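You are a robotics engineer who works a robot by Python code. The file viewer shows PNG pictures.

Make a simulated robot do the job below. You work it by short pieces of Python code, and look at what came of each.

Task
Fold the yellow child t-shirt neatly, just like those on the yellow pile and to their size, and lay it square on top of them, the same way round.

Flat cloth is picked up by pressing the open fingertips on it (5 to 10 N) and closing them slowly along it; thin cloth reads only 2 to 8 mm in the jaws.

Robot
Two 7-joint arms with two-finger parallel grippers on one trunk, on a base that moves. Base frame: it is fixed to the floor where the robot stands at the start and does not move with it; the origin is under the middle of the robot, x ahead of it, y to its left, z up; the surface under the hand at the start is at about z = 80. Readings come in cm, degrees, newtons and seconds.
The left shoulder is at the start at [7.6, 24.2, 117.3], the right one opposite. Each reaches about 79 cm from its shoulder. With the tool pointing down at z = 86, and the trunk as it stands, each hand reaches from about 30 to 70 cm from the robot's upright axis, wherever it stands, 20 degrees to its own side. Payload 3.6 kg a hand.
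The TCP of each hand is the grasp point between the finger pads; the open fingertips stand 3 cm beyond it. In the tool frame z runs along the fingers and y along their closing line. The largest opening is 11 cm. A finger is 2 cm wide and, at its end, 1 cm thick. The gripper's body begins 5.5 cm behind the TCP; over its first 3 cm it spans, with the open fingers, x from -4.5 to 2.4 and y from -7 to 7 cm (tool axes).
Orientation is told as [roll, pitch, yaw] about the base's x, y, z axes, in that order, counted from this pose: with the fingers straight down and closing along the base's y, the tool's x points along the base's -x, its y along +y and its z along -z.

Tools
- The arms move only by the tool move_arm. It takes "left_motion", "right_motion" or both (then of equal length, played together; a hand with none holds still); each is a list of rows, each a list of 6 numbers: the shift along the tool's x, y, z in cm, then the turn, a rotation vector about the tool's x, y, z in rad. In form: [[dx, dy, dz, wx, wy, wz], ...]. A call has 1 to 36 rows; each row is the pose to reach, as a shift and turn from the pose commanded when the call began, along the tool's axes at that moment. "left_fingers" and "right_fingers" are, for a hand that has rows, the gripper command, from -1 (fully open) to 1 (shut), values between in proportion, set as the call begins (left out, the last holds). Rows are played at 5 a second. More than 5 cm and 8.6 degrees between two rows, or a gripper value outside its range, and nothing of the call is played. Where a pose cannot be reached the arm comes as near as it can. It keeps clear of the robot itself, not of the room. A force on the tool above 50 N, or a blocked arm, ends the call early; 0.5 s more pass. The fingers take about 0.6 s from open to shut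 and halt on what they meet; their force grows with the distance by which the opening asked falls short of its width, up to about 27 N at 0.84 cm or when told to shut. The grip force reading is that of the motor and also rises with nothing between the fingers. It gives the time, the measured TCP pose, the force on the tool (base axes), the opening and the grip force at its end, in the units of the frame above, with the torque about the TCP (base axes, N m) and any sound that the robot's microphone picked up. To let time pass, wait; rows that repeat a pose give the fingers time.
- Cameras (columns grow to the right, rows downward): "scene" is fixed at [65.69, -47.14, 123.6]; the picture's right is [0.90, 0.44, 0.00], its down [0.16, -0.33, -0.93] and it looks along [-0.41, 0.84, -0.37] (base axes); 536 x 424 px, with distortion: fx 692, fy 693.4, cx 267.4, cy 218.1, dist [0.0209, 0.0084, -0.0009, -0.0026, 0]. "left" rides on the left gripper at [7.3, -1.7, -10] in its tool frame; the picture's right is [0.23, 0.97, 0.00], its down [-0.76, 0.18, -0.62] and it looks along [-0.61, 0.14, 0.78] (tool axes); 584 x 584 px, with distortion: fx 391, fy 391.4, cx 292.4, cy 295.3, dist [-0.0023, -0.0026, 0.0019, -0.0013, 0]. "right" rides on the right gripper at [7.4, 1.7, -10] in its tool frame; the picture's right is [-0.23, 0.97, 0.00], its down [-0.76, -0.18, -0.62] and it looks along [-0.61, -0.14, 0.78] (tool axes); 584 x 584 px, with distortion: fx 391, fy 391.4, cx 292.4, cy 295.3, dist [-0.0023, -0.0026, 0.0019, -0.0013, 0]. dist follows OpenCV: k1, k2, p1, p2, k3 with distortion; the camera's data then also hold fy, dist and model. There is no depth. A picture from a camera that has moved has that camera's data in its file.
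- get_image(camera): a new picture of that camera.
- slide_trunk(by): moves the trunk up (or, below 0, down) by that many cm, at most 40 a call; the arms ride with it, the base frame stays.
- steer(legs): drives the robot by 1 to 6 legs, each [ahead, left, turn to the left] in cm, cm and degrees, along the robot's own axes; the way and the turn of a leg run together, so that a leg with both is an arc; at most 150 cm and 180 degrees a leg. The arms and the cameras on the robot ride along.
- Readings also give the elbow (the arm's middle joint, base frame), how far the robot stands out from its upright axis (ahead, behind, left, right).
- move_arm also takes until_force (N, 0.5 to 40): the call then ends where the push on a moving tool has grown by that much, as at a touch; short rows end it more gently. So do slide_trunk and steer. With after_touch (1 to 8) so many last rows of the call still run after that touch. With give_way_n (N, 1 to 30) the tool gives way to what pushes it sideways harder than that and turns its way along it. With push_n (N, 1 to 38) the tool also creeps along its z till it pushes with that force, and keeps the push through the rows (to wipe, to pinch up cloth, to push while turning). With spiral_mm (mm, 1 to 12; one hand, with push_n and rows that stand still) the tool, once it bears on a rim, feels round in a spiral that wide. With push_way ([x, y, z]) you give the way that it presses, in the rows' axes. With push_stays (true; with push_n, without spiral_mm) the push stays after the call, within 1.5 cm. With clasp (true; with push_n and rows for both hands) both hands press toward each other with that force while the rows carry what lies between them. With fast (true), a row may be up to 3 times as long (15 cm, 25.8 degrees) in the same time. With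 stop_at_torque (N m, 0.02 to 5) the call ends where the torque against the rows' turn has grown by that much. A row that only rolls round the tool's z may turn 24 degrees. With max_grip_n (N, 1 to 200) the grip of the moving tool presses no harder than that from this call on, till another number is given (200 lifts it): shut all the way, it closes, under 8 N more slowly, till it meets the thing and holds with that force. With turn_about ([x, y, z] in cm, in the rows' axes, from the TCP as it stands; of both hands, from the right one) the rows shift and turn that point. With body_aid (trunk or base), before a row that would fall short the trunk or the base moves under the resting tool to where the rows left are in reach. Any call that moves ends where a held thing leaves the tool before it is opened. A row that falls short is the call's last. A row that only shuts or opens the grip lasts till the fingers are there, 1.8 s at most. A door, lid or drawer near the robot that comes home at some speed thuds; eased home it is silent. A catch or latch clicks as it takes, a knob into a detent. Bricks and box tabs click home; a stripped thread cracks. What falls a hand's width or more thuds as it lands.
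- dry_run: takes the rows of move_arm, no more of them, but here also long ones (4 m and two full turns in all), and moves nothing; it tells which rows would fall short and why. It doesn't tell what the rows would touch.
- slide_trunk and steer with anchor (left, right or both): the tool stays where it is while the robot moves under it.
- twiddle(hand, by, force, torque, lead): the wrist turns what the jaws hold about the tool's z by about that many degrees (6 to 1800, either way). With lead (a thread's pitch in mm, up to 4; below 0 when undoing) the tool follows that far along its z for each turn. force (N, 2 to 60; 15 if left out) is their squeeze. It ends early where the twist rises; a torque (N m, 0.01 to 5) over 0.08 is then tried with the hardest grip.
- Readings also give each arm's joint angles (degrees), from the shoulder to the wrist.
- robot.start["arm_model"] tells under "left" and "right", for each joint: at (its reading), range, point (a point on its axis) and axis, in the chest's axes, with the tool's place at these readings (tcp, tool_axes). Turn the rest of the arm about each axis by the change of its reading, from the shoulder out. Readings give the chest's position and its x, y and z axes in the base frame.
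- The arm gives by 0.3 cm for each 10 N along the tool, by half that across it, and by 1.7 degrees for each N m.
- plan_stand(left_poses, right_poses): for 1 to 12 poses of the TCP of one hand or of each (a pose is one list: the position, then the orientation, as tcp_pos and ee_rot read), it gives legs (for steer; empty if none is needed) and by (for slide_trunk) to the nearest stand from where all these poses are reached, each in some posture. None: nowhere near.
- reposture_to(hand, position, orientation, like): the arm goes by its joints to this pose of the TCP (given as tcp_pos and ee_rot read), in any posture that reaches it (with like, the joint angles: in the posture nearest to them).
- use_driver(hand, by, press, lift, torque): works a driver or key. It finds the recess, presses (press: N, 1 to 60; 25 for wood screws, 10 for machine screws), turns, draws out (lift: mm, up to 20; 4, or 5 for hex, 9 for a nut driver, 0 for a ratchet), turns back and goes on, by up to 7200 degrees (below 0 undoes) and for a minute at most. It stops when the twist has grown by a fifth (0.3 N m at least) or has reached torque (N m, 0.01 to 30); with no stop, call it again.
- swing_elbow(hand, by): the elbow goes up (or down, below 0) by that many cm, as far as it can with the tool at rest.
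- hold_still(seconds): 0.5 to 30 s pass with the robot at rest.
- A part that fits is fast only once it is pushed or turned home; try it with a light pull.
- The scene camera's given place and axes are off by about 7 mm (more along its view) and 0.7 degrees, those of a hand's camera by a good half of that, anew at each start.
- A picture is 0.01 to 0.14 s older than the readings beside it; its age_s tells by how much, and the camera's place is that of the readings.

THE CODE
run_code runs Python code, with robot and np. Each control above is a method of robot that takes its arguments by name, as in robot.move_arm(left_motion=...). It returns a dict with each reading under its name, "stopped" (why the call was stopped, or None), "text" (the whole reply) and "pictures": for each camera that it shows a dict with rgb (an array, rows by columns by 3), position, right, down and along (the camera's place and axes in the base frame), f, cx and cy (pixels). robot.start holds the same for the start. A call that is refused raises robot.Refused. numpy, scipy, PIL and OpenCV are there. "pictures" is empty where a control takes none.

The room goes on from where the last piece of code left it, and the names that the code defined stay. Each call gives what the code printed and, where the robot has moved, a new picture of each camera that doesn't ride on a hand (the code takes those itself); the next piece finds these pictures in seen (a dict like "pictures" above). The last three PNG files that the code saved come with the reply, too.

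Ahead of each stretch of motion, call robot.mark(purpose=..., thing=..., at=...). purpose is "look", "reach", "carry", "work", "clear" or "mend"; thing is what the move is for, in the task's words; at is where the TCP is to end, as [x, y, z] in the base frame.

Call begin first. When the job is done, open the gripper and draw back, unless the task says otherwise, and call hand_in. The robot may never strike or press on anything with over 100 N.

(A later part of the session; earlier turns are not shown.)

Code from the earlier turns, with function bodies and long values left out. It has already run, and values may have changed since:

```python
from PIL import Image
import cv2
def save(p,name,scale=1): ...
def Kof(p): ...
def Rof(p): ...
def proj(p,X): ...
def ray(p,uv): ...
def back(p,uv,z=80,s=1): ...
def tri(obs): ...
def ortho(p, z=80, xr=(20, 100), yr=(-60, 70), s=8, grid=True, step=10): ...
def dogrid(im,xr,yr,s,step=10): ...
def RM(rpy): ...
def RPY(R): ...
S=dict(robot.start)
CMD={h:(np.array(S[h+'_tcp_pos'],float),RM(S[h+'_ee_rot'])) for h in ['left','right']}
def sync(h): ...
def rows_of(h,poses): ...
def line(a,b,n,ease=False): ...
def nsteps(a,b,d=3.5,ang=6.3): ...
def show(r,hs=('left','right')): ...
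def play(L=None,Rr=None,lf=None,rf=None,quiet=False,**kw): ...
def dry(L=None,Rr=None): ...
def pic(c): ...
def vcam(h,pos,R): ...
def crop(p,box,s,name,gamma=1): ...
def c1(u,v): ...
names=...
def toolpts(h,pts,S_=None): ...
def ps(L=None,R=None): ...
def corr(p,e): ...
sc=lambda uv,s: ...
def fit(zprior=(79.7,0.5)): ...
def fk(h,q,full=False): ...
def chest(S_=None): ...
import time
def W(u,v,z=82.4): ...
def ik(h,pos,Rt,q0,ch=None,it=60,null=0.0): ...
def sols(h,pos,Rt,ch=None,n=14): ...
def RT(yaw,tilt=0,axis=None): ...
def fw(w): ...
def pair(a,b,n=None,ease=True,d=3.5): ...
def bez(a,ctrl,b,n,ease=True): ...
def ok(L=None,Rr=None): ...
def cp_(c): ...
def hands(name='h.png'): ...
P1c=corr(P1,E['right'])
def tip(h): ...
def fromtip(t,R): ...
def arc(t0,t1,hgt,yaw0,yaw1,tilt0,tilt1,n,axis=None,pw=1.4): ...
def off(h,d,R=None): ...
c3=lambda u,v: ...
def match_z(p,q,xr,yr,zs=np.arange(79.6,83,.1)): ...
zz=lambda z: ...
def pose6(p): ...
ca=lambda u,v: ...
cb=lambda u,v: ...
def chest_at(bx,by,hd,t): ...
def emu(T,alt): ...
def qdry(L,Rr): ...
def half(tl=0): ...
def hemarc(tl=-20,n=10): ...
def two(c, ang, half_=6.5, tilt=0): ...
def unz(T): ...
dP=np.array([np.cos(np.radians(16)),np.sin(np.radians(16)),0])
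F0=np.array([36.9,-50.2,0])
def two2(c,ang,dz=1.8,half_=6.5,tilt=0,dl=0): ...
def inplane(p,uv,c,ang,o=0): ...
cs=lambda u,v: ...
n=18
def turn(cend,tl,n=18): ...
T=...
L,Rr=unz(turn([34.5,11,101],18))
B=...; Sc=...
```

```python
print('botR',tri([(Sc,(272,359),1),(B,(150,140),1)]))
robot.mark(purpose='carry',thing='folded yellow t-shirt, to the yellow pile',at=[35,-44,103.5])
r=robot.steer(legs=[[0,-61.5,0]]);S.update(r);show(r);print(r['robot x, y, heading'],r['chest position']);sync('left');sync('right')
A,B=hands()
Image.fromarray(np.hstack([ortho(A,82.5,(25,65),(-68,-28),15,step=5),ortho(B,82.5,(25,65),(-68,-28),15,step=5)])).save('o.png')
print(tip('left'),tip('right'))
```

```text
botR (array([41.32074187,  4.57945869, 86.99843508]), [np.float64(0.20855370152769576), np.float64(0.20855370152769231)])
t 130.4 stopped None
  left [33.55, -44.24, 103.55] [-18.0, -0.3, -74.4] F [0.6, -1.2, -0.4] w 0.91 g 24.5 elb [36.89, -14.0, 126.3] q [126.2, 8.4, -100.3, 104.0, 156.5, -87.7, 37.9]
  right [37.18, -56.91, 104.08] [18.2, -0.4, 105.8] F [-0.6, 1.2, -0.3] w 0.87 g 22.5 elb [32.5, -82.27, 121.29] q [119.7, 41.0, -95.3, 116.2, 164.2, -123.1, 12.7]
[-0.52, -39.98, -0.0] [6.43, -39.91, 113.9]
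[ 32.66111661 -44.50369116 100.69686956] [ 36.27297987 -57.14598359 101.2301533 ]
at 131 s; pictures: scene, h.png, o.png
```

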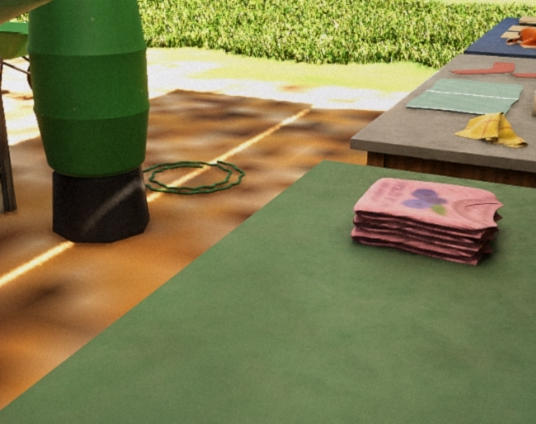

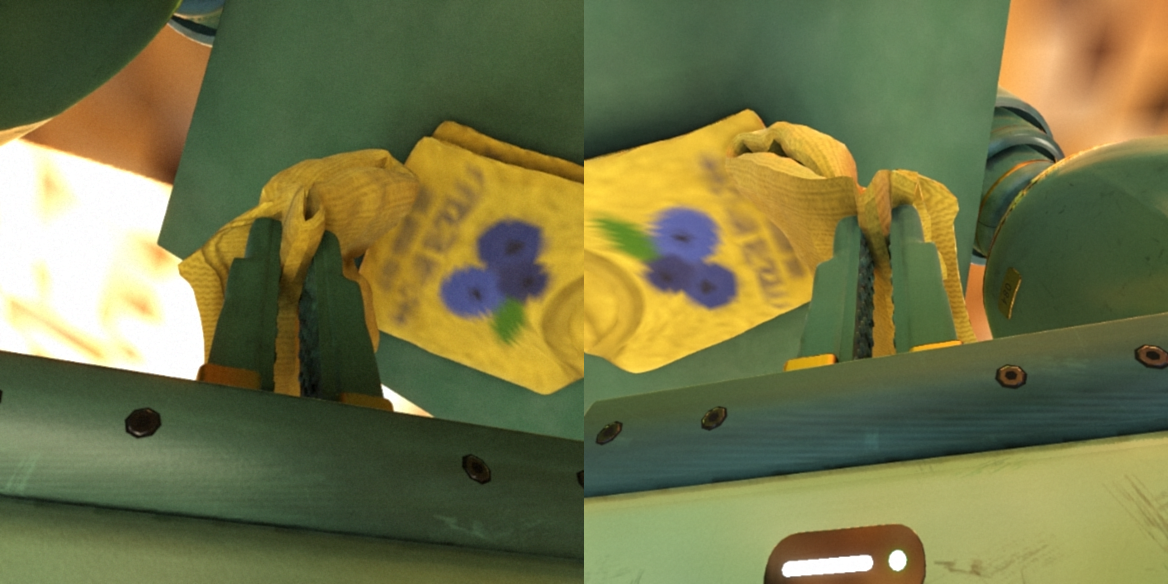

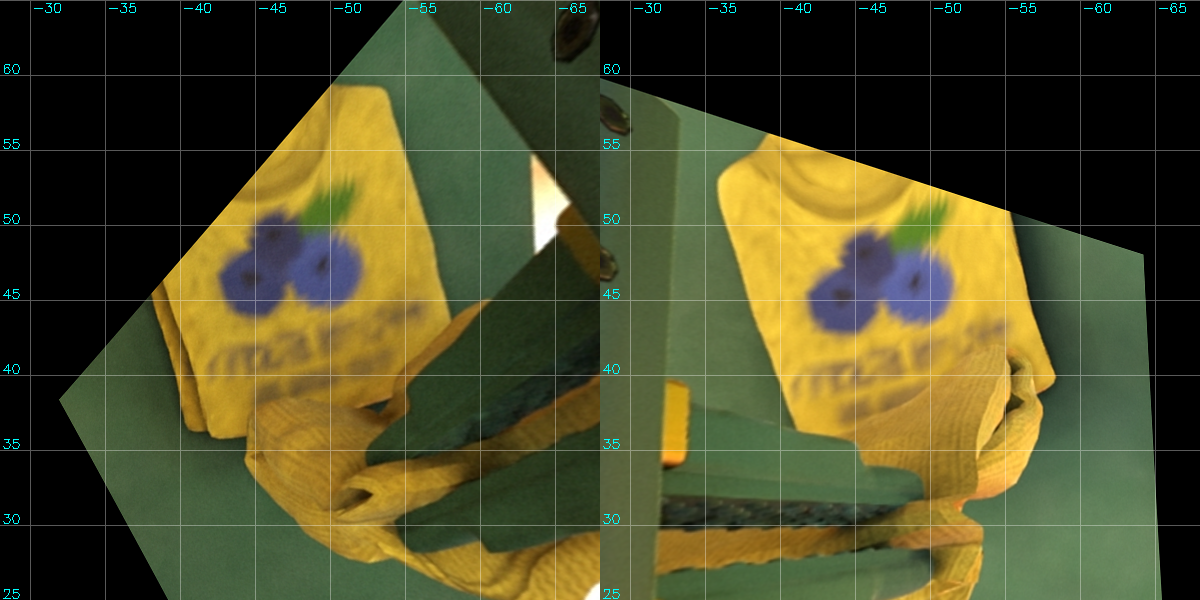

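```python
A2,B2=A,B
eP=np.array([-dP[1],dP[0],0])
sp=lambda X_:np.round([(X_-F0)@dP,(X_-F0)@eP,X_[2]],1)
for n,a,b,c_ in [('berryL',(513,247),(122,287),(610,540)),('blue',(478,294),(97,237),(478,665)),('top',(531,279),(87,272),(622,662))]:
    print(n,'AB',tri([(A,a,1),(B,b,1)])[0].round(1),'P1B',tri([(P1c,c1(*c_),1),(B,b,1)])[0].round(1),'P1A',tri([(P1c,c1(*c_),1),(A,a,1)])[0].round(1))
for n,p,uv in [('botL A',A,(423,137)),('shR A',A,(545,394)),('botR B',B,(166,110)),('shL B',B,(50,373))]:
    print(n,[sp(back(p,uv,z)).tolist() for z in (82.3,83)])
for k_,v in names.items(): print(k_,sp(back(P1c,c1(*v),82.6)))
print('tips',sp(tip('left')),sp(tip('right')))
```

```text
berryL AB [ 45.5 -44.6  83.5] P1B [ 45.3 -44.8  83.6] P1A [ 45.  -44.1  85.6]
blue AB [ 46.6 -49.2  83.3] P1B [ 46.3 -49.4  83.5] P1A [ 46.1 -48.6  85.2]
top AB [ 48.2 -45.9  83. ] P1B [ 47.9 -46.4  83.4] P1A [ 47.9 -45.5  85.1]
botL A [[1.2, 7.9, 82.3], [1.2, 8.1, 83.0]]
shR A [[20.4, -9.5, 82.3], [20.0, -9.0, 83.0]]
botR B [[0.4, -8.5, 82.3], [0.4, -8.6, 83.0]]
shL B [[19.7, 9.4, 82.3], [19.2, 8.9, 83.0]]
botL [ 0.8  8.  82.6]
botR [ 0.7 -9.4 82.6]
shR [19.8 -9.5 82.6]
shL [19.6  8.6 82.6]
colL [22.1  4.7 82.6]
colR [22.1 -5.1 82.6]
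botmid [ 0.   0.1 82.6]
low_botL [ 1.8  9.2 82.6]
low_shL [19.8  8.9 82.6]
midL [ 9.3  8.1 82.6]
midR [ 9.8 -9.8 82.6]
tips [ -2.5   6.6 100.7] [ -2.5  -6.5 101.2]
at 131 s; pictures: none, as the robot has not moved
```

```python
def lp(s,z,tilt,phi,e0=-0.2,d=0.7):
    # phi: lean of the packet from upright; the left grip is d nearer to the fold
    return two2(F0+s*dP+e0*eP+zz(z),106,dz=d*np.cos(np.radians(phi)),tilt=tilt,dl=d*np.sin(np.radians(phi)),half_=6.55)
path=[(-3.2,100.4,18,0),(-4.4,99.3,18,0),(-5.1,98.1,18,0),(-5.1,97.2,18,0),(-4.2,96.9,18,0),(-2.7,97.1,18,0),(-1,97.4,18,0),(.8,97.5,19,0)]
for ph in (8,16,24,32,40,48,56,63,70,76,81):
    rr=13.9+0.0*ph/81
    path.append((0.8+(rr-.3*ph/81)*np.sin(np.radians(ph)),83.2+(14.3)*np.cos(np.radians(ph)),19+7*ph/81,ph))
print(np.round(path,1).tolist())
L,Rr=unz([lp(*p_) for p_ in path])
robot.mark(purpose='carry',thing='folded yellow t-shirt, lay it on the yellow pile',at=[float(x) for x in L[-1][0]])
if ok(L,Rr):
    r=play(L,Rr,1,1)
    A,B=hands()
    Image.fromarray(np.hstack([ortho(A,83.8,(25,65),(-68,-28),15,step=5),ortho(B,83.8,(25,65),(-68,-28),15,step=5)])).save('o.png')
    print(sp(tip('left')),sp(tip('right')))
```

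```text
[[-3.2, 100.4, 18.0, 0.0], [-4.4, 99.3, 18.0, 0.0], [-5.1, 98.1, 18.0, 0.0], [-5.1, 97.2, 18.0, 0.0], [-4.2, 96.9, 18.0, 0.0], [-2.7, 97.1, 18.0, 0.0], [-1.0, 97.4, 18.0, 0.0], [0.8, 97.5, 19.0, 0.0], [2.7, 97.4, 19.7, 8.0], [4.6, 96.9, 20.4, 16.0], [6.4, 96.3, 21.1, 24.0], [8.1, 95.3, 21.8, 32.0], [9.6, 94.2, 22.5, 40.0], [11.0, 92.8, 23.1, 48.0], [12.2, 91.2, 23.8, 56.0], [13.0, 89.7, 24.4, 63.0], [13.6, 88.1, 25.0, 70.0], [14.0, 86.7, 25.6, 76.0], [14.2, 85.4, 26.0, 81.0]]
every row is in reach
t 135.8 stopped None
  left [49.7, -39.87, 88.1] [-25.7, -0.3, -74.2] F [0.8, -0.9, 0.7] w 0.91 g 23.9 elb [39.6, -15.49, 110.79] q [97.3, 5.7, -100.2, 62.1, 149.2, -105.3, 12.7]
  right [54.04, -52.25, 88.27] [26.0, 0.1, 106.1] F [-0.6, 1.4, 1.3] w 0.87 g 22.7 elb [39.32, -67.18, 110.1] q [95.6, 11.1, -96.7, 54.2, 149.3, -130.6, -15.0]
[13.9  6.3 85.4] [14.6 -6.8 85.5]
at 137 s; pictures: scene, h.png, o.png
```

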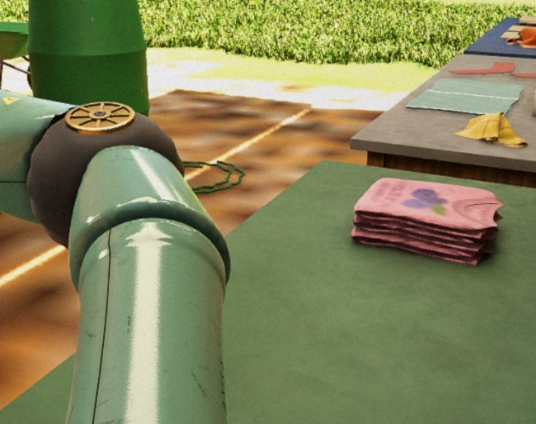

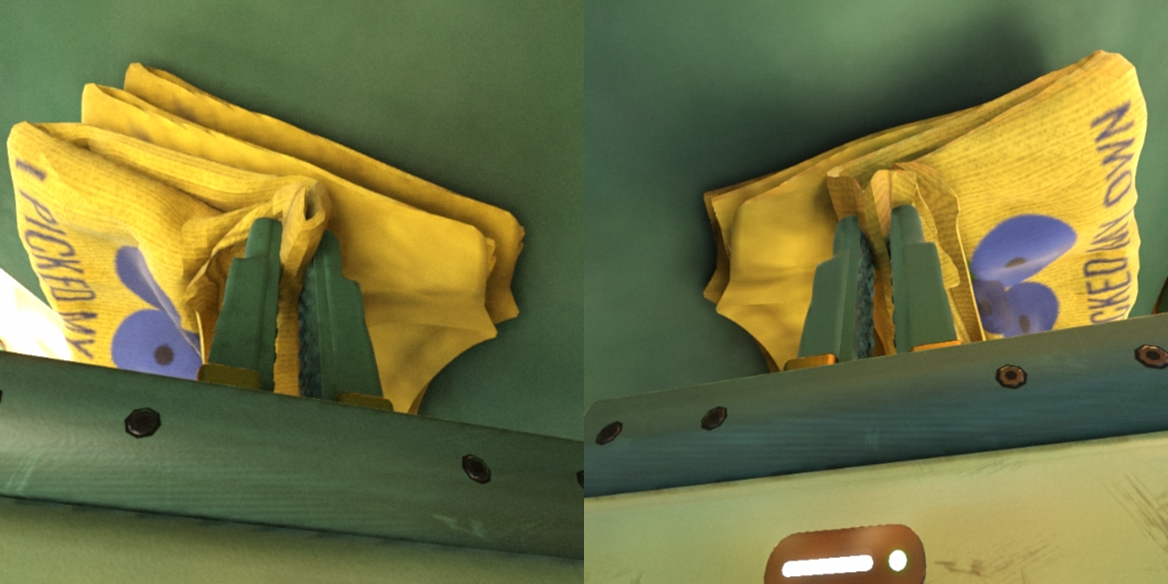

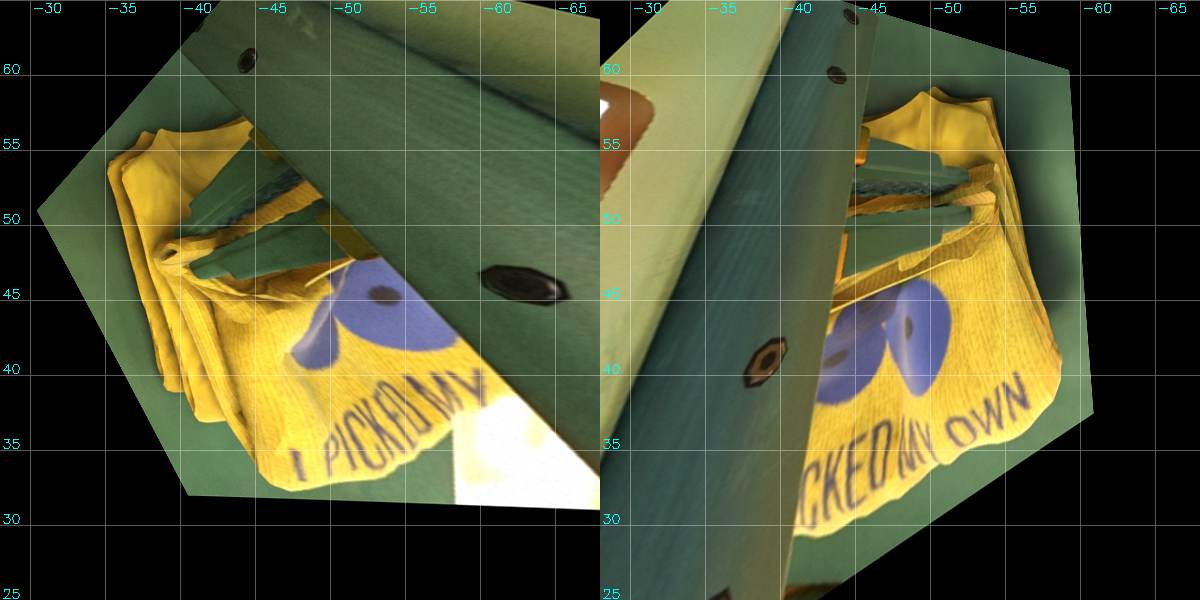

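```python
def ortP(p,z,sr=(-6,28),er=(-15,15),s=20,outline=True):
    ss=sr[1]-(np.arange(int((sr[1]-sr[0])*s))+.5)/s; es=er[1]-(np.arange(int((er[1]-er[0])*s))+.5)/s
    Sg,Eg=np.meshgrid(ss,es,indexing='ij')
    Xw=F0+Sg[...,None]*dP+Eg[...,None]*eP+zz(z)
    u=proj(p,Xw).reshape(Sg.shape+(2,)).astype(np.float32)
    im=cv2.remap(np.ascontiguousarray(p['rgb']).astype(np.uint8),u[...,0],u[...,1],cv2.INTER_CUBIC)
    if outline:
        im=dogrid(im,sr,er,s,5)
        o=np.array([(0.9,8.0),(0.2,0),(0.8,-9.1),(19.7,-9.3),(20.7,-6.2),(22.1,-5.1),(20.9,0),(22.1,4.7),(20.7,5.9),(19.6,8.6)])
        cv2.polylines(im,[np.stack([(er[1]-o[:,1])*s,(sr[1]-o[:,0])*s],1).astype(np.int32)],True,(255,0,0),1)
    return im
crop(A,(0,100,230,380),4,'c0.png');crop(B,(360,40,584,340),4,'c1.png')
print('blue berry',tri([(A,(164,355),1),(B,(432,263),1)]),sp(tri([(A,(164,355),1),(B,(432,263),1)])[0]))
Image.fromarray(np.hstack([ortP(A,86),ortP(B,86)])).save('o.png')
```

```text
blue berry (array([ 45.97252215, -50.13532242,  86.1152958 ]), [np.float64(0.21998441470140107), np.float64(0.21998441470139915)]) [ 8.7 -2.4 86.1]
at 137 s; pictures: c0.png, c1.png, o.png
```

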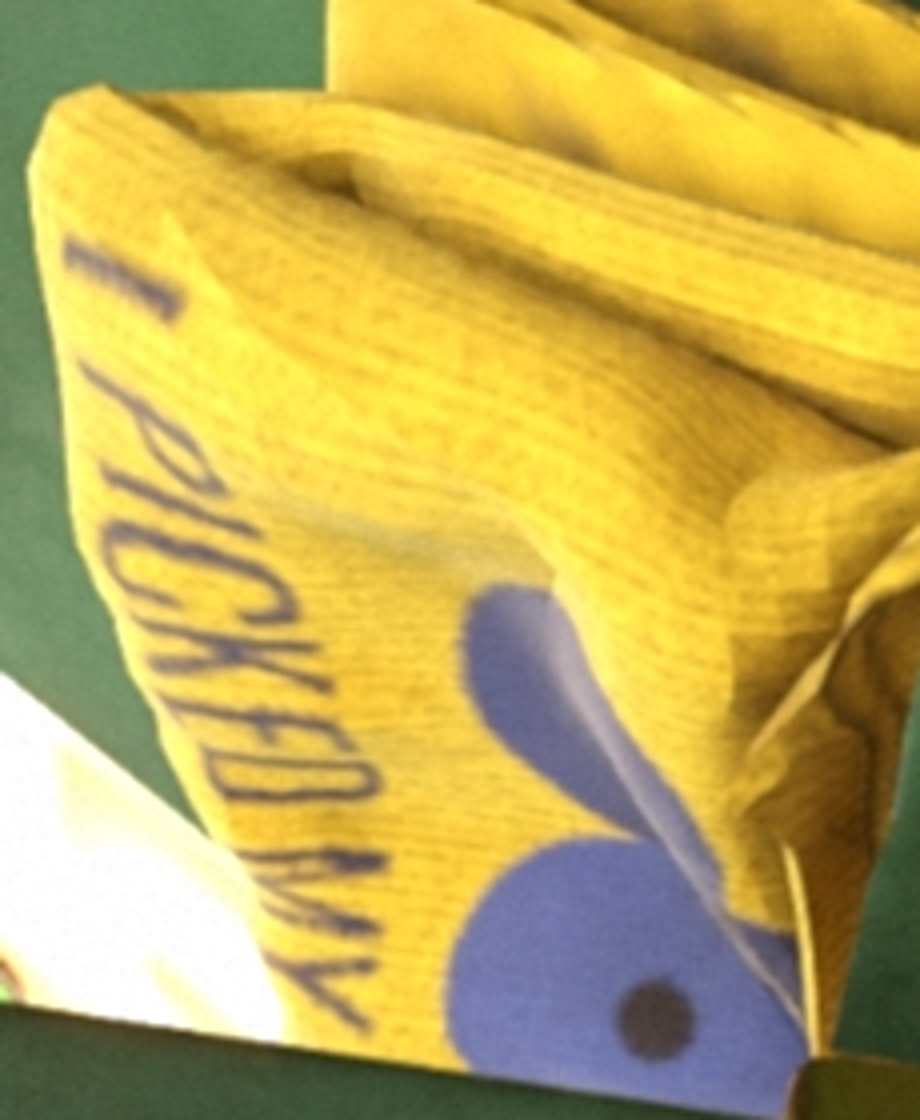

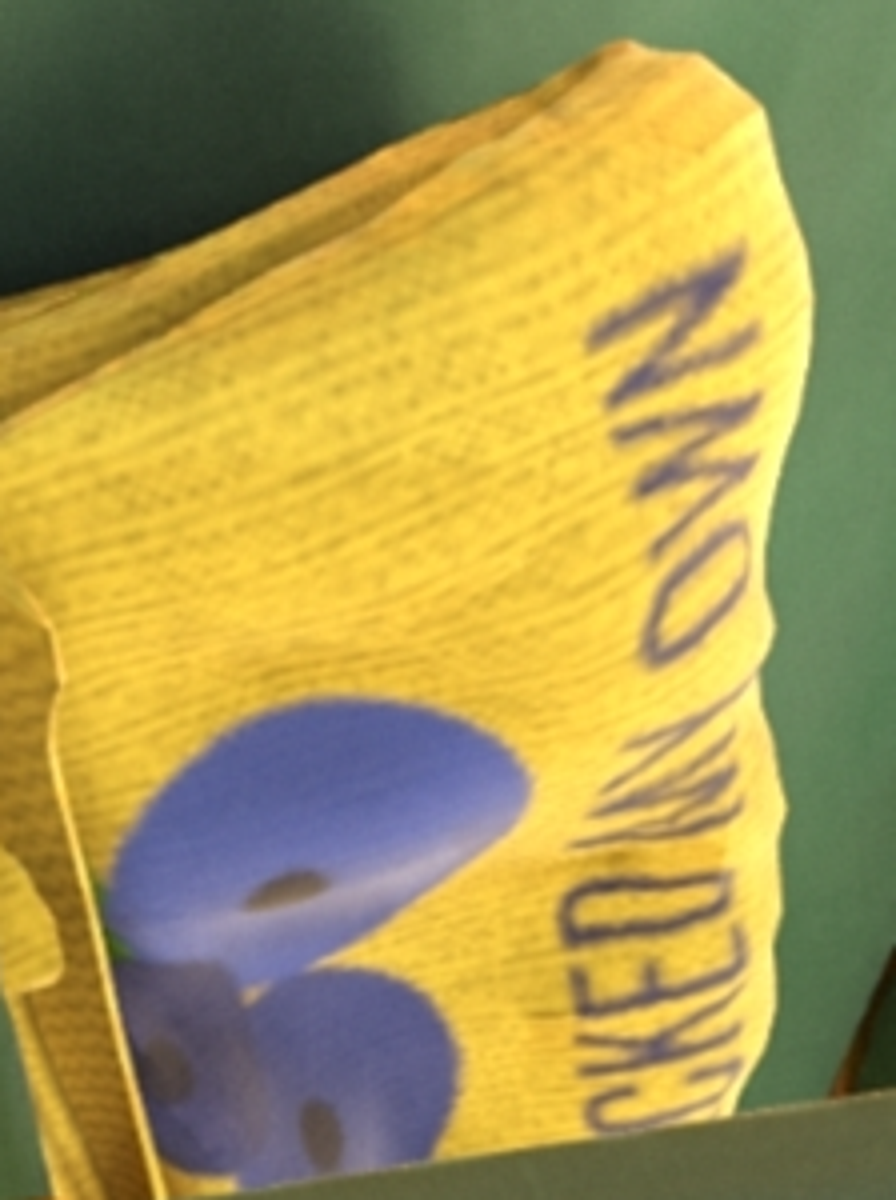

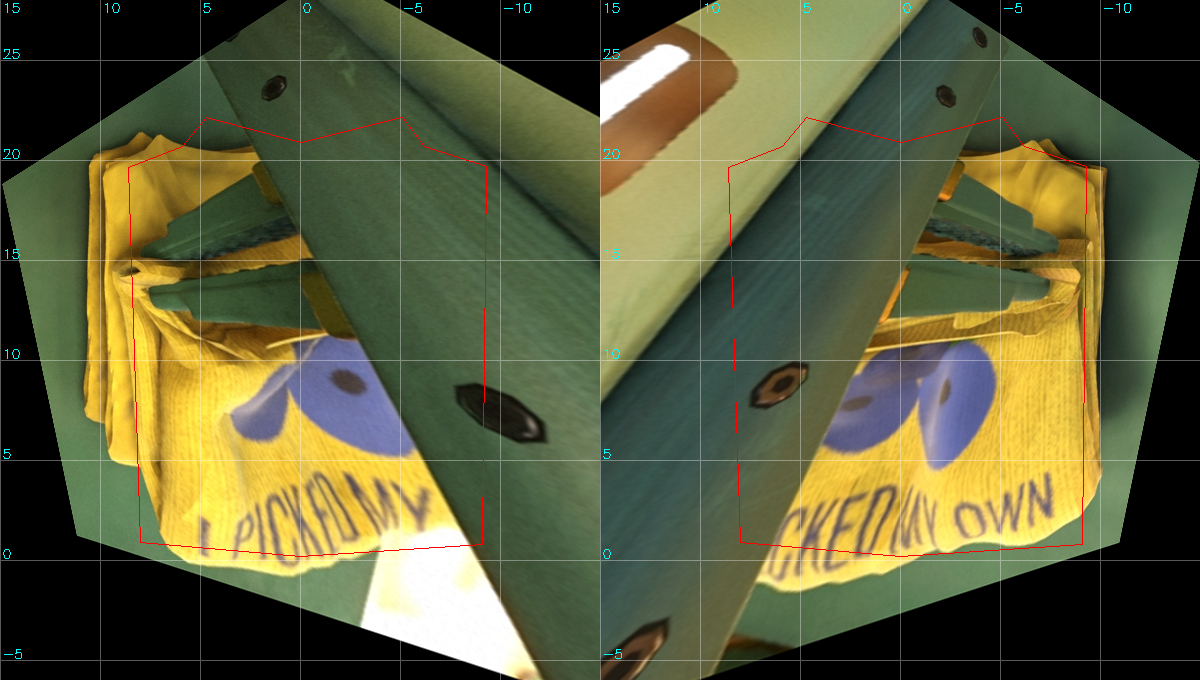

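```python
ca=lambda u,v:((u+.5)/4-.5,100+(v+.5)/4-.5);cb=lambda u,v:(360+(u+.5)/4-.5,40+(v+.5)/4-.5)
for n,a,b in [('K top2',ca(330,692),cb(572,1045)),('E top',ca(345,742),cb(572,980)),('D top',ca(383,790),cb(562,910)),('D bot',ca(222,795),cb(730,885)),('C top',ca(297,605),cb(590,1120)),('Y top',ca(372,1035),cb(625,745)),('blue tip',ca(450,980),cb(530,790))]:
    X_,e=tri([(A,a,1),(B,b,1)]);print(n,sp(X_),round(e[0],2))
for z in (84.5,85.5,86.5): print(z,'L corner',[sp(back(A,uv,z))[:2].tolist() for uv in [(25,121),(8,145),(19,235),(55,312)]],'R corner',[sp(back(B,uv,z))[:2].tolist() for uv in [(516,50),(550,67),(563,115),(556,240)]])
print('pile corner L',sp(back(A,(86,85),82.8)),sp(back(A,(130,64),81)),'pile sh R',sp(back(B,(143,222),82.3)),'pile col',sp(back(A,(497,335),82.3)),sp(back(B,(131,313),82.3)))
```

```text
K top2 [ 4.8  1.4 87.1] 0.16
E top [ 4.7  0.5 86.9] 0.15
D top [ 4.8 -0.4 86.6] 0.22
D bot [ 3.3 -0.7 87.7] 0.24
C top [ 4.7  2.7 87.4] 0.22
Y top [ 5.4 -3.6 87.7] 0.19
blue tip [ 5.9 -2.9 86.9] 0.24
84.5 L corner [[-0.8, 6.1], [-2.5, 4.4], [-3.3, -1.4], [-1.4, -6.5]] R corner [[2.4, -9.6], [0.1, -8.4], [-1.5, -5.7], [-3.1, 2.6]]
85.5 L corner [[0.7, 6.7], [-0.9, 5.1], [-1.6, -0.2], [0.2, -4.9]] R corner [[3.6, -9.9], [1.5, -8.8], [0.1, -6.3], [-1.5, 1.3]]
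86.5 L corner [[2.1, 7.3], [0.7, 5.9], [0.1, 1.0], [1.7, -3.3]] R corner [[4.9, -10.2], [2.9, -9.2], [1.6, -6.9], [0.2, 0.1]]
pile corner L [ 1.4  8.2 82.8] [ 2.3  9.2 81. ] pile sh R [19.5 -7.9 82.3] pile col [22.4  4.8 82.3] [21.7 -4.4 82.3]
at 137 s; pictures: none, as the robot has not moved
```

```python
sync('left');sync('right')
up=[(14,87.2,25,75,-.2),(13,90,24,62,-.1),(11,93,22,48,0),(8.4,95.7,20,34,.1),(5.3,97.9,18,20,.3),(2,99.5,16,8,.4),(-1.3,100.3,15,0,.5),(-4.3,100.1,15,0,.6),(-6.6,99.1,15,0,.6),(-7.6,97.7,16,0,.6),(-7.6,96.7,17,0,.6),(-6.5,96.3,18,0,.6),(-4.6,96.4,18,0,.6),(-2.6,96.7,18,0,.6),(-.8,96.9,18,0,.6),(1,96.9,19,0,.6)]
for ph in (9,18,27,35,43,51,58,65,71,77,82):
    f=ph/82
    up.append((1+(13.4)*np.sin(np.radians(ph)),83.3+(13.7+.5*f)*np.cos(np.radians(ph)),19+7*f,ph,.6-.5*f))
L,Rr=unz([lp(s,z,t,ph,e0,0.9) for s,z,t,ph,e0 in up])
robot.mark(purpose='mend',thing='folded yellow t-shirt, lay it again, taut and square',at=[float(x) for x in L[-1][0]])
if ok(L,Rr):
    r=play(L,Rr,1,1)
    A,B=hands()
    Image.fromarray(np.hstack([ortP(A,85.5),ortP(B,85.5)])).save('o.png')
    print(sp(tip('left')),sp(tip('right')))
```

```text
every row is in reach
t 143.3 stopped None
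  left [49.73, -39.51, 87.87] [-26.2, 0.0, -74.0] F [0.9, -0.8, 0.5] w 0.91 g 24.8 elb [39.6, -15.4, 110.8] q [97.1, 5.8, -100.9, 61.6, 149.9, -105.3, 12.2]
  right [54.09, -51.96, 87.98] [26.1, 0.1, 105.8] F [-0.7, 1.4, 1.2] w 0.87 g 23.2 elb [39.28, -66.89, 110.01] q [95.3, 10.5, -96.9, 53.2, 149.0, -130.1, -15.5]
[13.8  6.6 85.2] [14.7 -6.5 85.3]
at 144 s; pictures: scene, h.png, o.png
```

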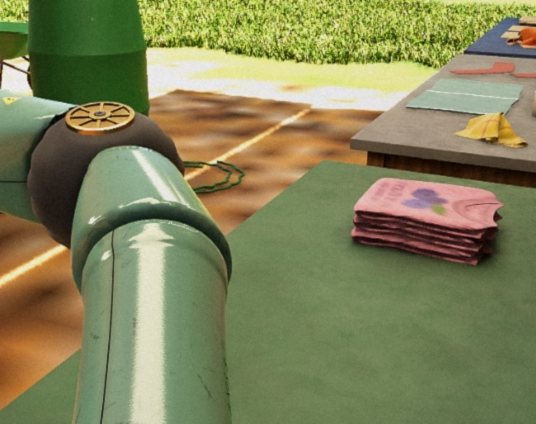

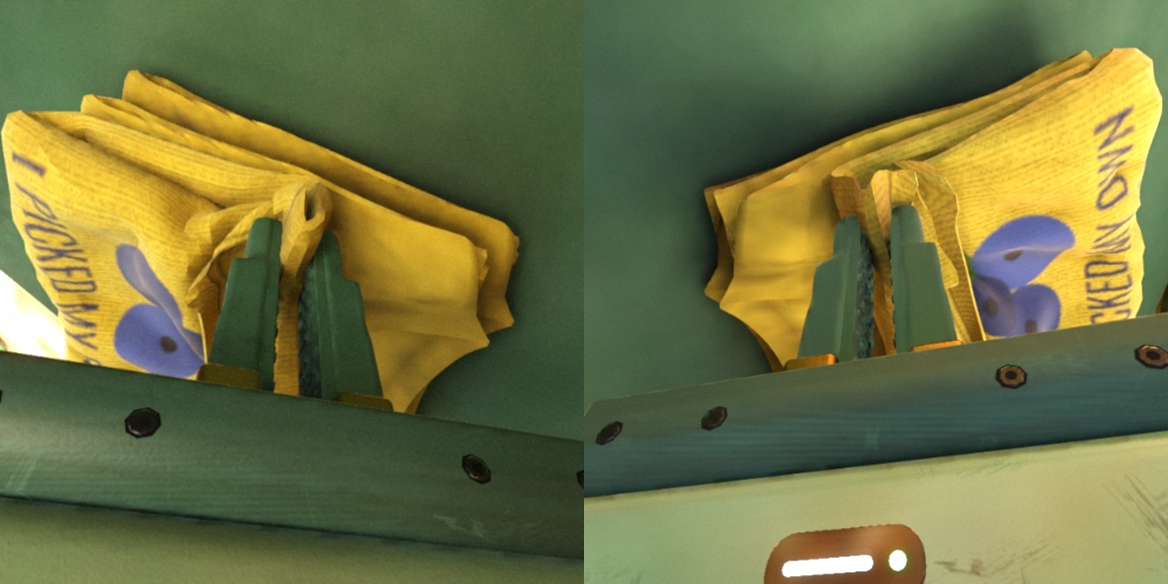

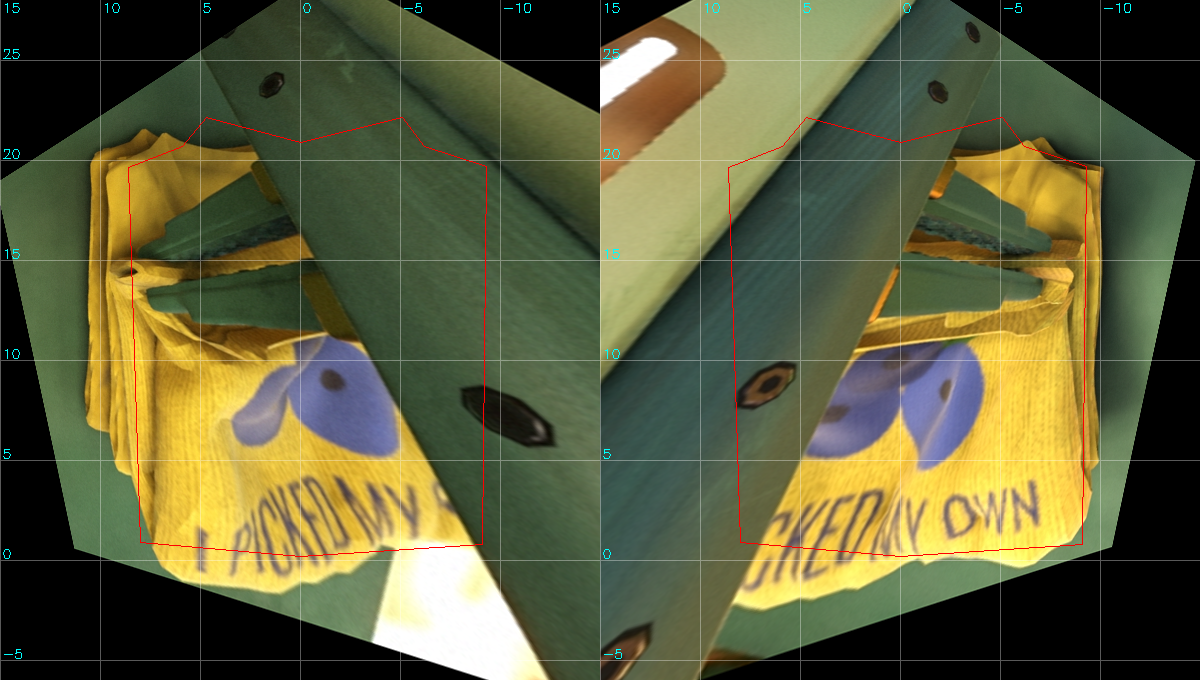

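```python
print(S['time_s'],S['left_width'],S['right_width'])
sync('left');sync('right')
A3,B3=A,B
c=CMD['left'];play([off('left',.3*dP),off('left',.5*dP+zz(-.1))],[off('right',.1*dP),off('right',.2*dP+zz(-.1))],1,1,quiet=True)
robot.mark(purpose='clear',thing='folded yellow t-shirt on the pile',at=[49,-40,96])
rel=[(15.0,85.5,24),(15.7,86.0,19),(16,86.9,13),(16,88.3,7),(15.5,90.2,3),(14.5,92,0),(13.5,93.2,0),(13,93.6,0)]
L,Rr=unz([lp(s,z,t,90,0.1,0.6) for s,z,t in rel])
if ok(L,Rr):
    r=play(L,Rr,fw(5),fw(5))
    time.sleep(.5)
    A,B=hands()
    Image.fromarray(np.hstack([ortP(A,85.5),ortP(B,85.5)])).save('o.png')
```

```text
143.3 0.91 0.87
every row is in reach
t 151.1 stopped None
  left [47.16, -40.41, 96.61] [-0.2, 0.4, -73.7] F [0.3, 0.3, 0.1] w 5.02 g 0.0 elb [38.89, -13.18, 120.31] q [114.8, 9.9, -102.9, 91.3, 132.5, -95.6, 33.9]
  right [51.41, -52.8, 96.51] [-0.1, -0.1, 105.9] F [-0.3, 0.0, 0.3] w 5.01 g 0.1 elb [36.41, -77.71, 114.59] q [103.2, 31.1, -89.1, 96.0, 128.3, -111.7, -4.7]
at 151 s; pictures: scene, h.png, o.png
```

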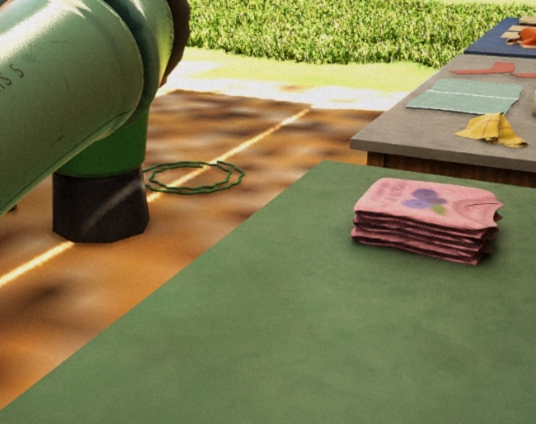

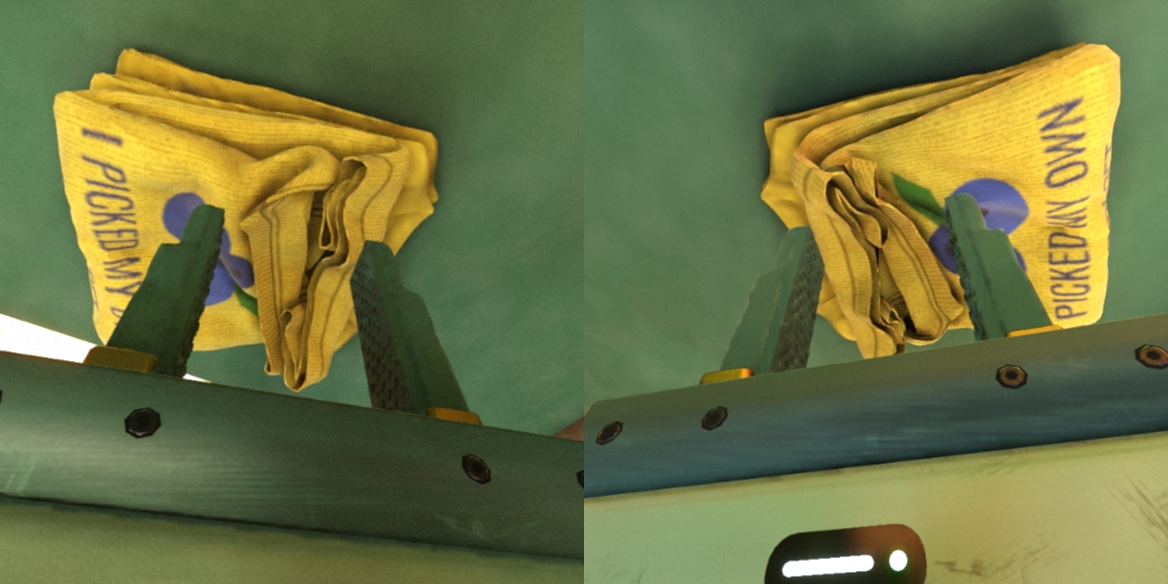

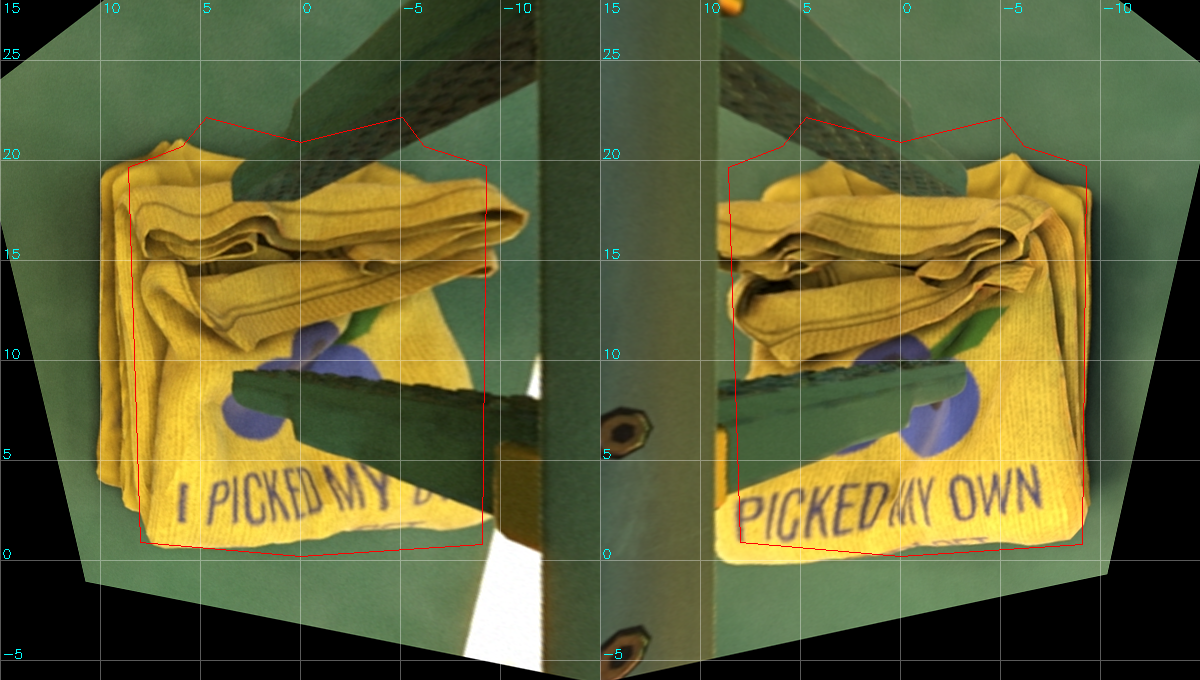

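```python
A4,B4=A,B
crop(A,(200,110,420,400),4,'c0.png');crop(B,(190,110,410,400),4,'c1.png')
```

```text
at 151 s; pictures: c0.png, c1.png
```

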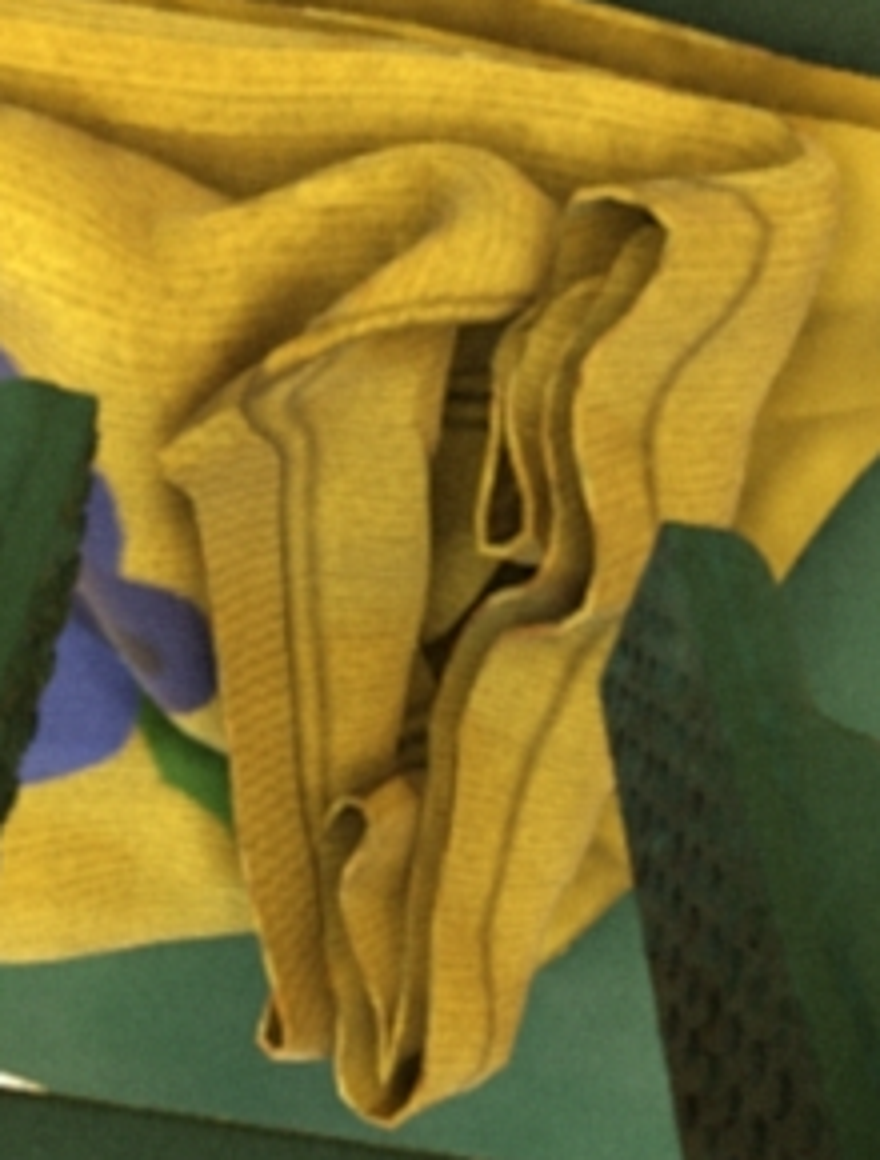

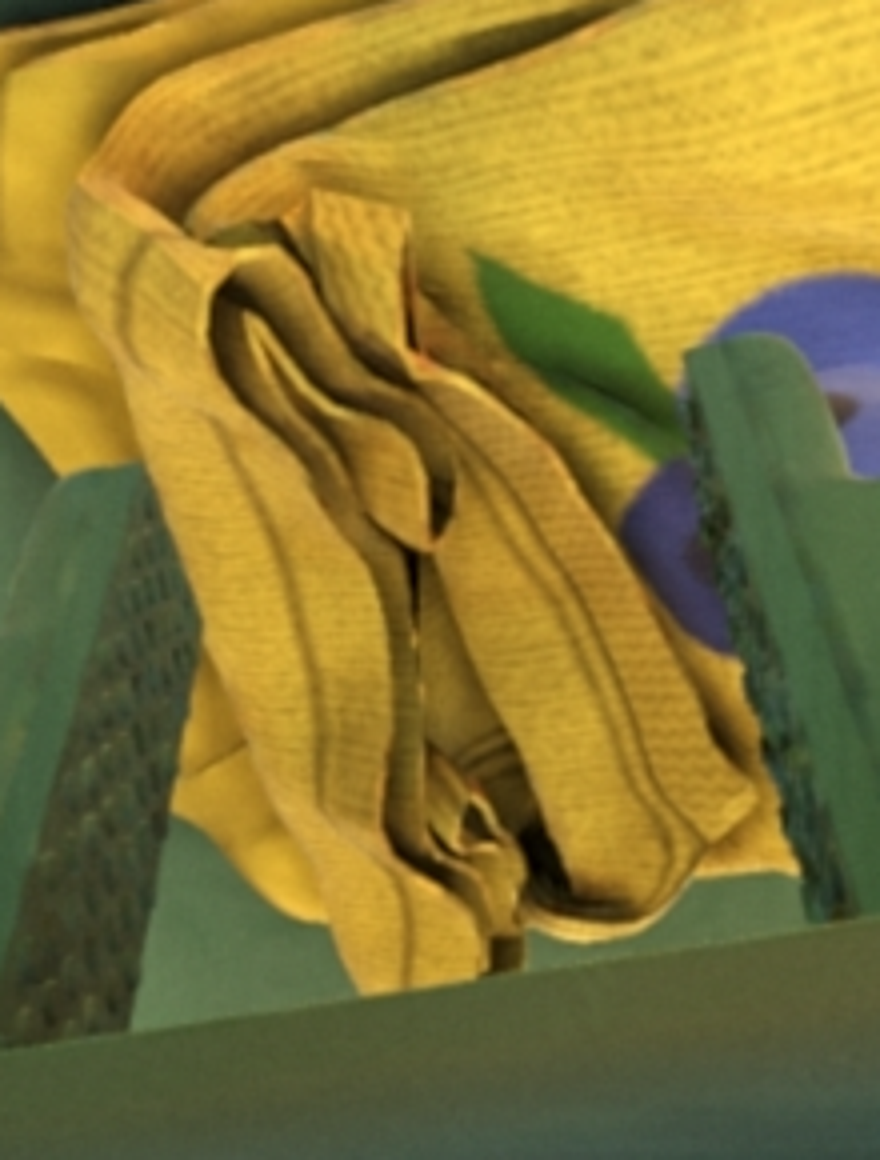

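```python
ca=lambda u,v:(200+(u+.5)/4-.5,110+(v+.5)/4-.5);cb=lambda u,v:(190+(u+.5)/4-.5,110+(v+.5)/4-.5)
for n,a,b in [('collar tip L',ca(162,458),cb(757,797)),('collar tip R',ca(268,1052),cb(410,215)),('collar tip R2',ca(262,1040),cb(412,355)),('hem corner R',ca(388,1127),cb(235,255)),('flap end R',ca(340,800),cb(428,550)),('flap end L',ca(485,550),cb(478,795)),('hem kink',ca(585,620),cb(385,830)),('leaf base',ca(140,705),cb(685,455)),('top berry dot',ca(150,655),cb(700,550)),('P top',(126,168),(467,303)),('D top',(131,243),(466,240)),('P bot',(94,160),(503,318)),('pile collar L',(432,212),cb(172,808))]:
    X_,e=tri([(A,a,1),(B,b,1)]);print(n,sp(X_),round(e[0],2))
# dense height map of the top surface from the two hand cameras
def hmap(p,q,sr=(-1,23),er=(-10,10),s=10,zs=np.arange(82,89.5,.2),win=15):
    best=None
    sc_=[]
    for z in zs:
        a=ortP(p,z,sr,er,s,False).astype(np.float32);b=ortP(q,z,sr,er,s,False).astype(np.float32)
        a=a[...,0]+a[...,1]-a[...,2];b=b[...,0]+b[...,1]-b[...,2]
        bx=lambda m:cv2.blur(m,(win,win))
        ma,mb=bx(a),bx(b);sc_.append((bx(a*b)-ma*mb)/np.sqrt((bx(a*a)-ma*ma+20)*(bx(b*b)-mb*mb+20)))
    sc_=np.array(sc_);Z=zs[sc_.argmax(0)];C=sc_.max(0)
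    print('      '+' '.join('%5d'%e for e in range(8,-9,-2)))
    for s_ in range(22,0,-1):
        print('%4d  '%s_+' '.join(('%5.1f'%Z[int((sr[1]-s_)*s),int((er[1]-e)*s)] if C[int((sr[1]-s_)*s),int((er[1]-e)*s)]>.7 else '    .') for e in range(8,-9,-2)))
hmap(A,B)
```

```text
collar tip L [10.2  3.7 87.6] 0.35
collar tip R [13.6 -6.9 87.9] 0.45
collar tip R2 [13.6 -5.6 88.9] 0.16
hem corner R [15.7 -7.2 88.8] 0.53
flap end R [14.1 -1.8 87.1] 0.04
flap end L [14.7  3.1 87.1] 0.42
hem kink [16.2  2.9 87.9] 0.4
leaf base [10.5 -1.7 85.8] 0.34
top berry dot [10.5 -0.4 86.3] 0.35
P top [ 4.3  5.1 86.9] 0.24
D top [ 4.3  0.4 86.5] 0.19
P bot [ 2.8  5.5 88.1] 0.62
pile collar L [21.3  5.3 83.6] 0.56
          8     6     4     2     0    -2    -4    -6    -8
  22      .     .     .     .     .     .     .     .     .
  21      .  85.2     .     .     .     .  84.6  83.8     .
  20      .     .     .     .     .     .  84.8  82.0     .
  19      .     .     .     .  82.2  82.0     .     .  86.6
  18      .     .  86.4  85.4  84.6     .     .     .  86.6
  17      .  84.2  89.4     .     .     .  85.2     .     .
  16      .     .     .     .     .  85.0     .     .     .
  15      .     .     .  82.0     .  85.0     .     .     .
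  14      .     .     .  82.0     .     .     .     .     .
  13      .     .     .  83.0  83.8     .     .     .  88.4
  12      .     .     .  89.4  84.8     .  84.6     .  88.4
  11      .     .     .     .     .  83.2     .     .     .
  10   84.8     .  87.8     .  87.6     .  85.8     .  85.8
   9      .     .     .     .     .  86.2     .     .     .
   8   86.6     .     .     .     .     .     .     .     .
   7      .     .     .     .     .     .     .     .     .
   6   86.2     .     .     .  85.4     .     .     .     .
   5   86.2     .     .  83.0     .     .     .     .     .
   4      .     .  84.2     .     .     .     .     .  87.2
   3      .     .     .     .     .     .     .     .     .
   2   86.6     .  84.4     .     .  82.0     .  83.2  82.6
   1      .     .     .     .     .     .     .  82.2     .
at 151 s; pictures: none, as the robot has not moved
```

```python
sync('left');sync('right')
def at(h,s,e,z,tilt=0): return fromtip(F0+s*dP+e*eP+zz(z),RT(-74 if h=='left' else 106,tilt,eP))
pl=[(11.5,92.6),(9.6,91),(8.2,89),(7.6,87.4),(7.9,86.5),(8.9,86.2),(10.1,86.1),(11.3,86.0),(12.5,85.95),(13.7,85.9),(14.9,85.8),(16.1,85.6),(17.3,85.4),(18.5,85.15),(19.7,84.9),(20.9,84.65),(22.1,84.5),(23.3,84.45),(24.4,84.8),(25,86.2),(24.2,88.8),(22,91.5),(19,93.6),(16,95),(14,95.5),(13.3,95.6)]
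pr=[(12.8,92.6),(11.8,91),(10.9,89),(10.4,87.4),(10.4,86.4),(10.8,86.0),(11.4,85.9),(12.1,85.9),(12.9,85.85),(13.8,85.8),(14.9,85.7)]+pl[11:]
el=[6.2,5.6,5.1]+[4.9]*17+[5.2,5.8,6.5,7.2,7.6,7.8];er=[-6.4,-6.3,-6.2]+[-6.1]*17+[-6.4,-7,-7.6,-8.2,-8.6,-8.8]
L=[at('left',s,e,z) for (s,z),e in zip(pl,el)];Rr=[at('right',s,e,z) for (s,z),e in zip(pr,er)]
robot.mark(purpose='work',thing='folded yellow t-shirt, smooth the collar end flat',at=[float(x) for x in L[17][0]])
if ok(L,Rr):
    r=play(L,Rr,fw(.3),fw(.3))
    time.sleep(.5)
    A,B=hands()
    Image.fromarray(np.hstack([ortP(A,85),ortP(B,85)])).save('o.png')
```

```text
every row is in reach
t 156.9 stopped None
  left [47.64, -38.97, 98.61] [0.2, 0.0, -74.0] F [0.2, 0.0, 0.1] w 0.33 g 0.0 elb [38.5, -11.69, 121.28] q [117.0, 12.5, -102.0, 92.5, 134.7, -97.4, 33.0]
  right [52.1, -54.97, 98.65] [-0.2, -0.1, 105.9] F [-0.1, 0.3, 0.2] w 0.29 g 0.1 elb [35.81, -78.91, 114.91] q [103.8, 33.6, -85.9, 95.2, 131.7, -116.9, -5.1]
at 157 s; pictures: scene, h.png, o.png
```

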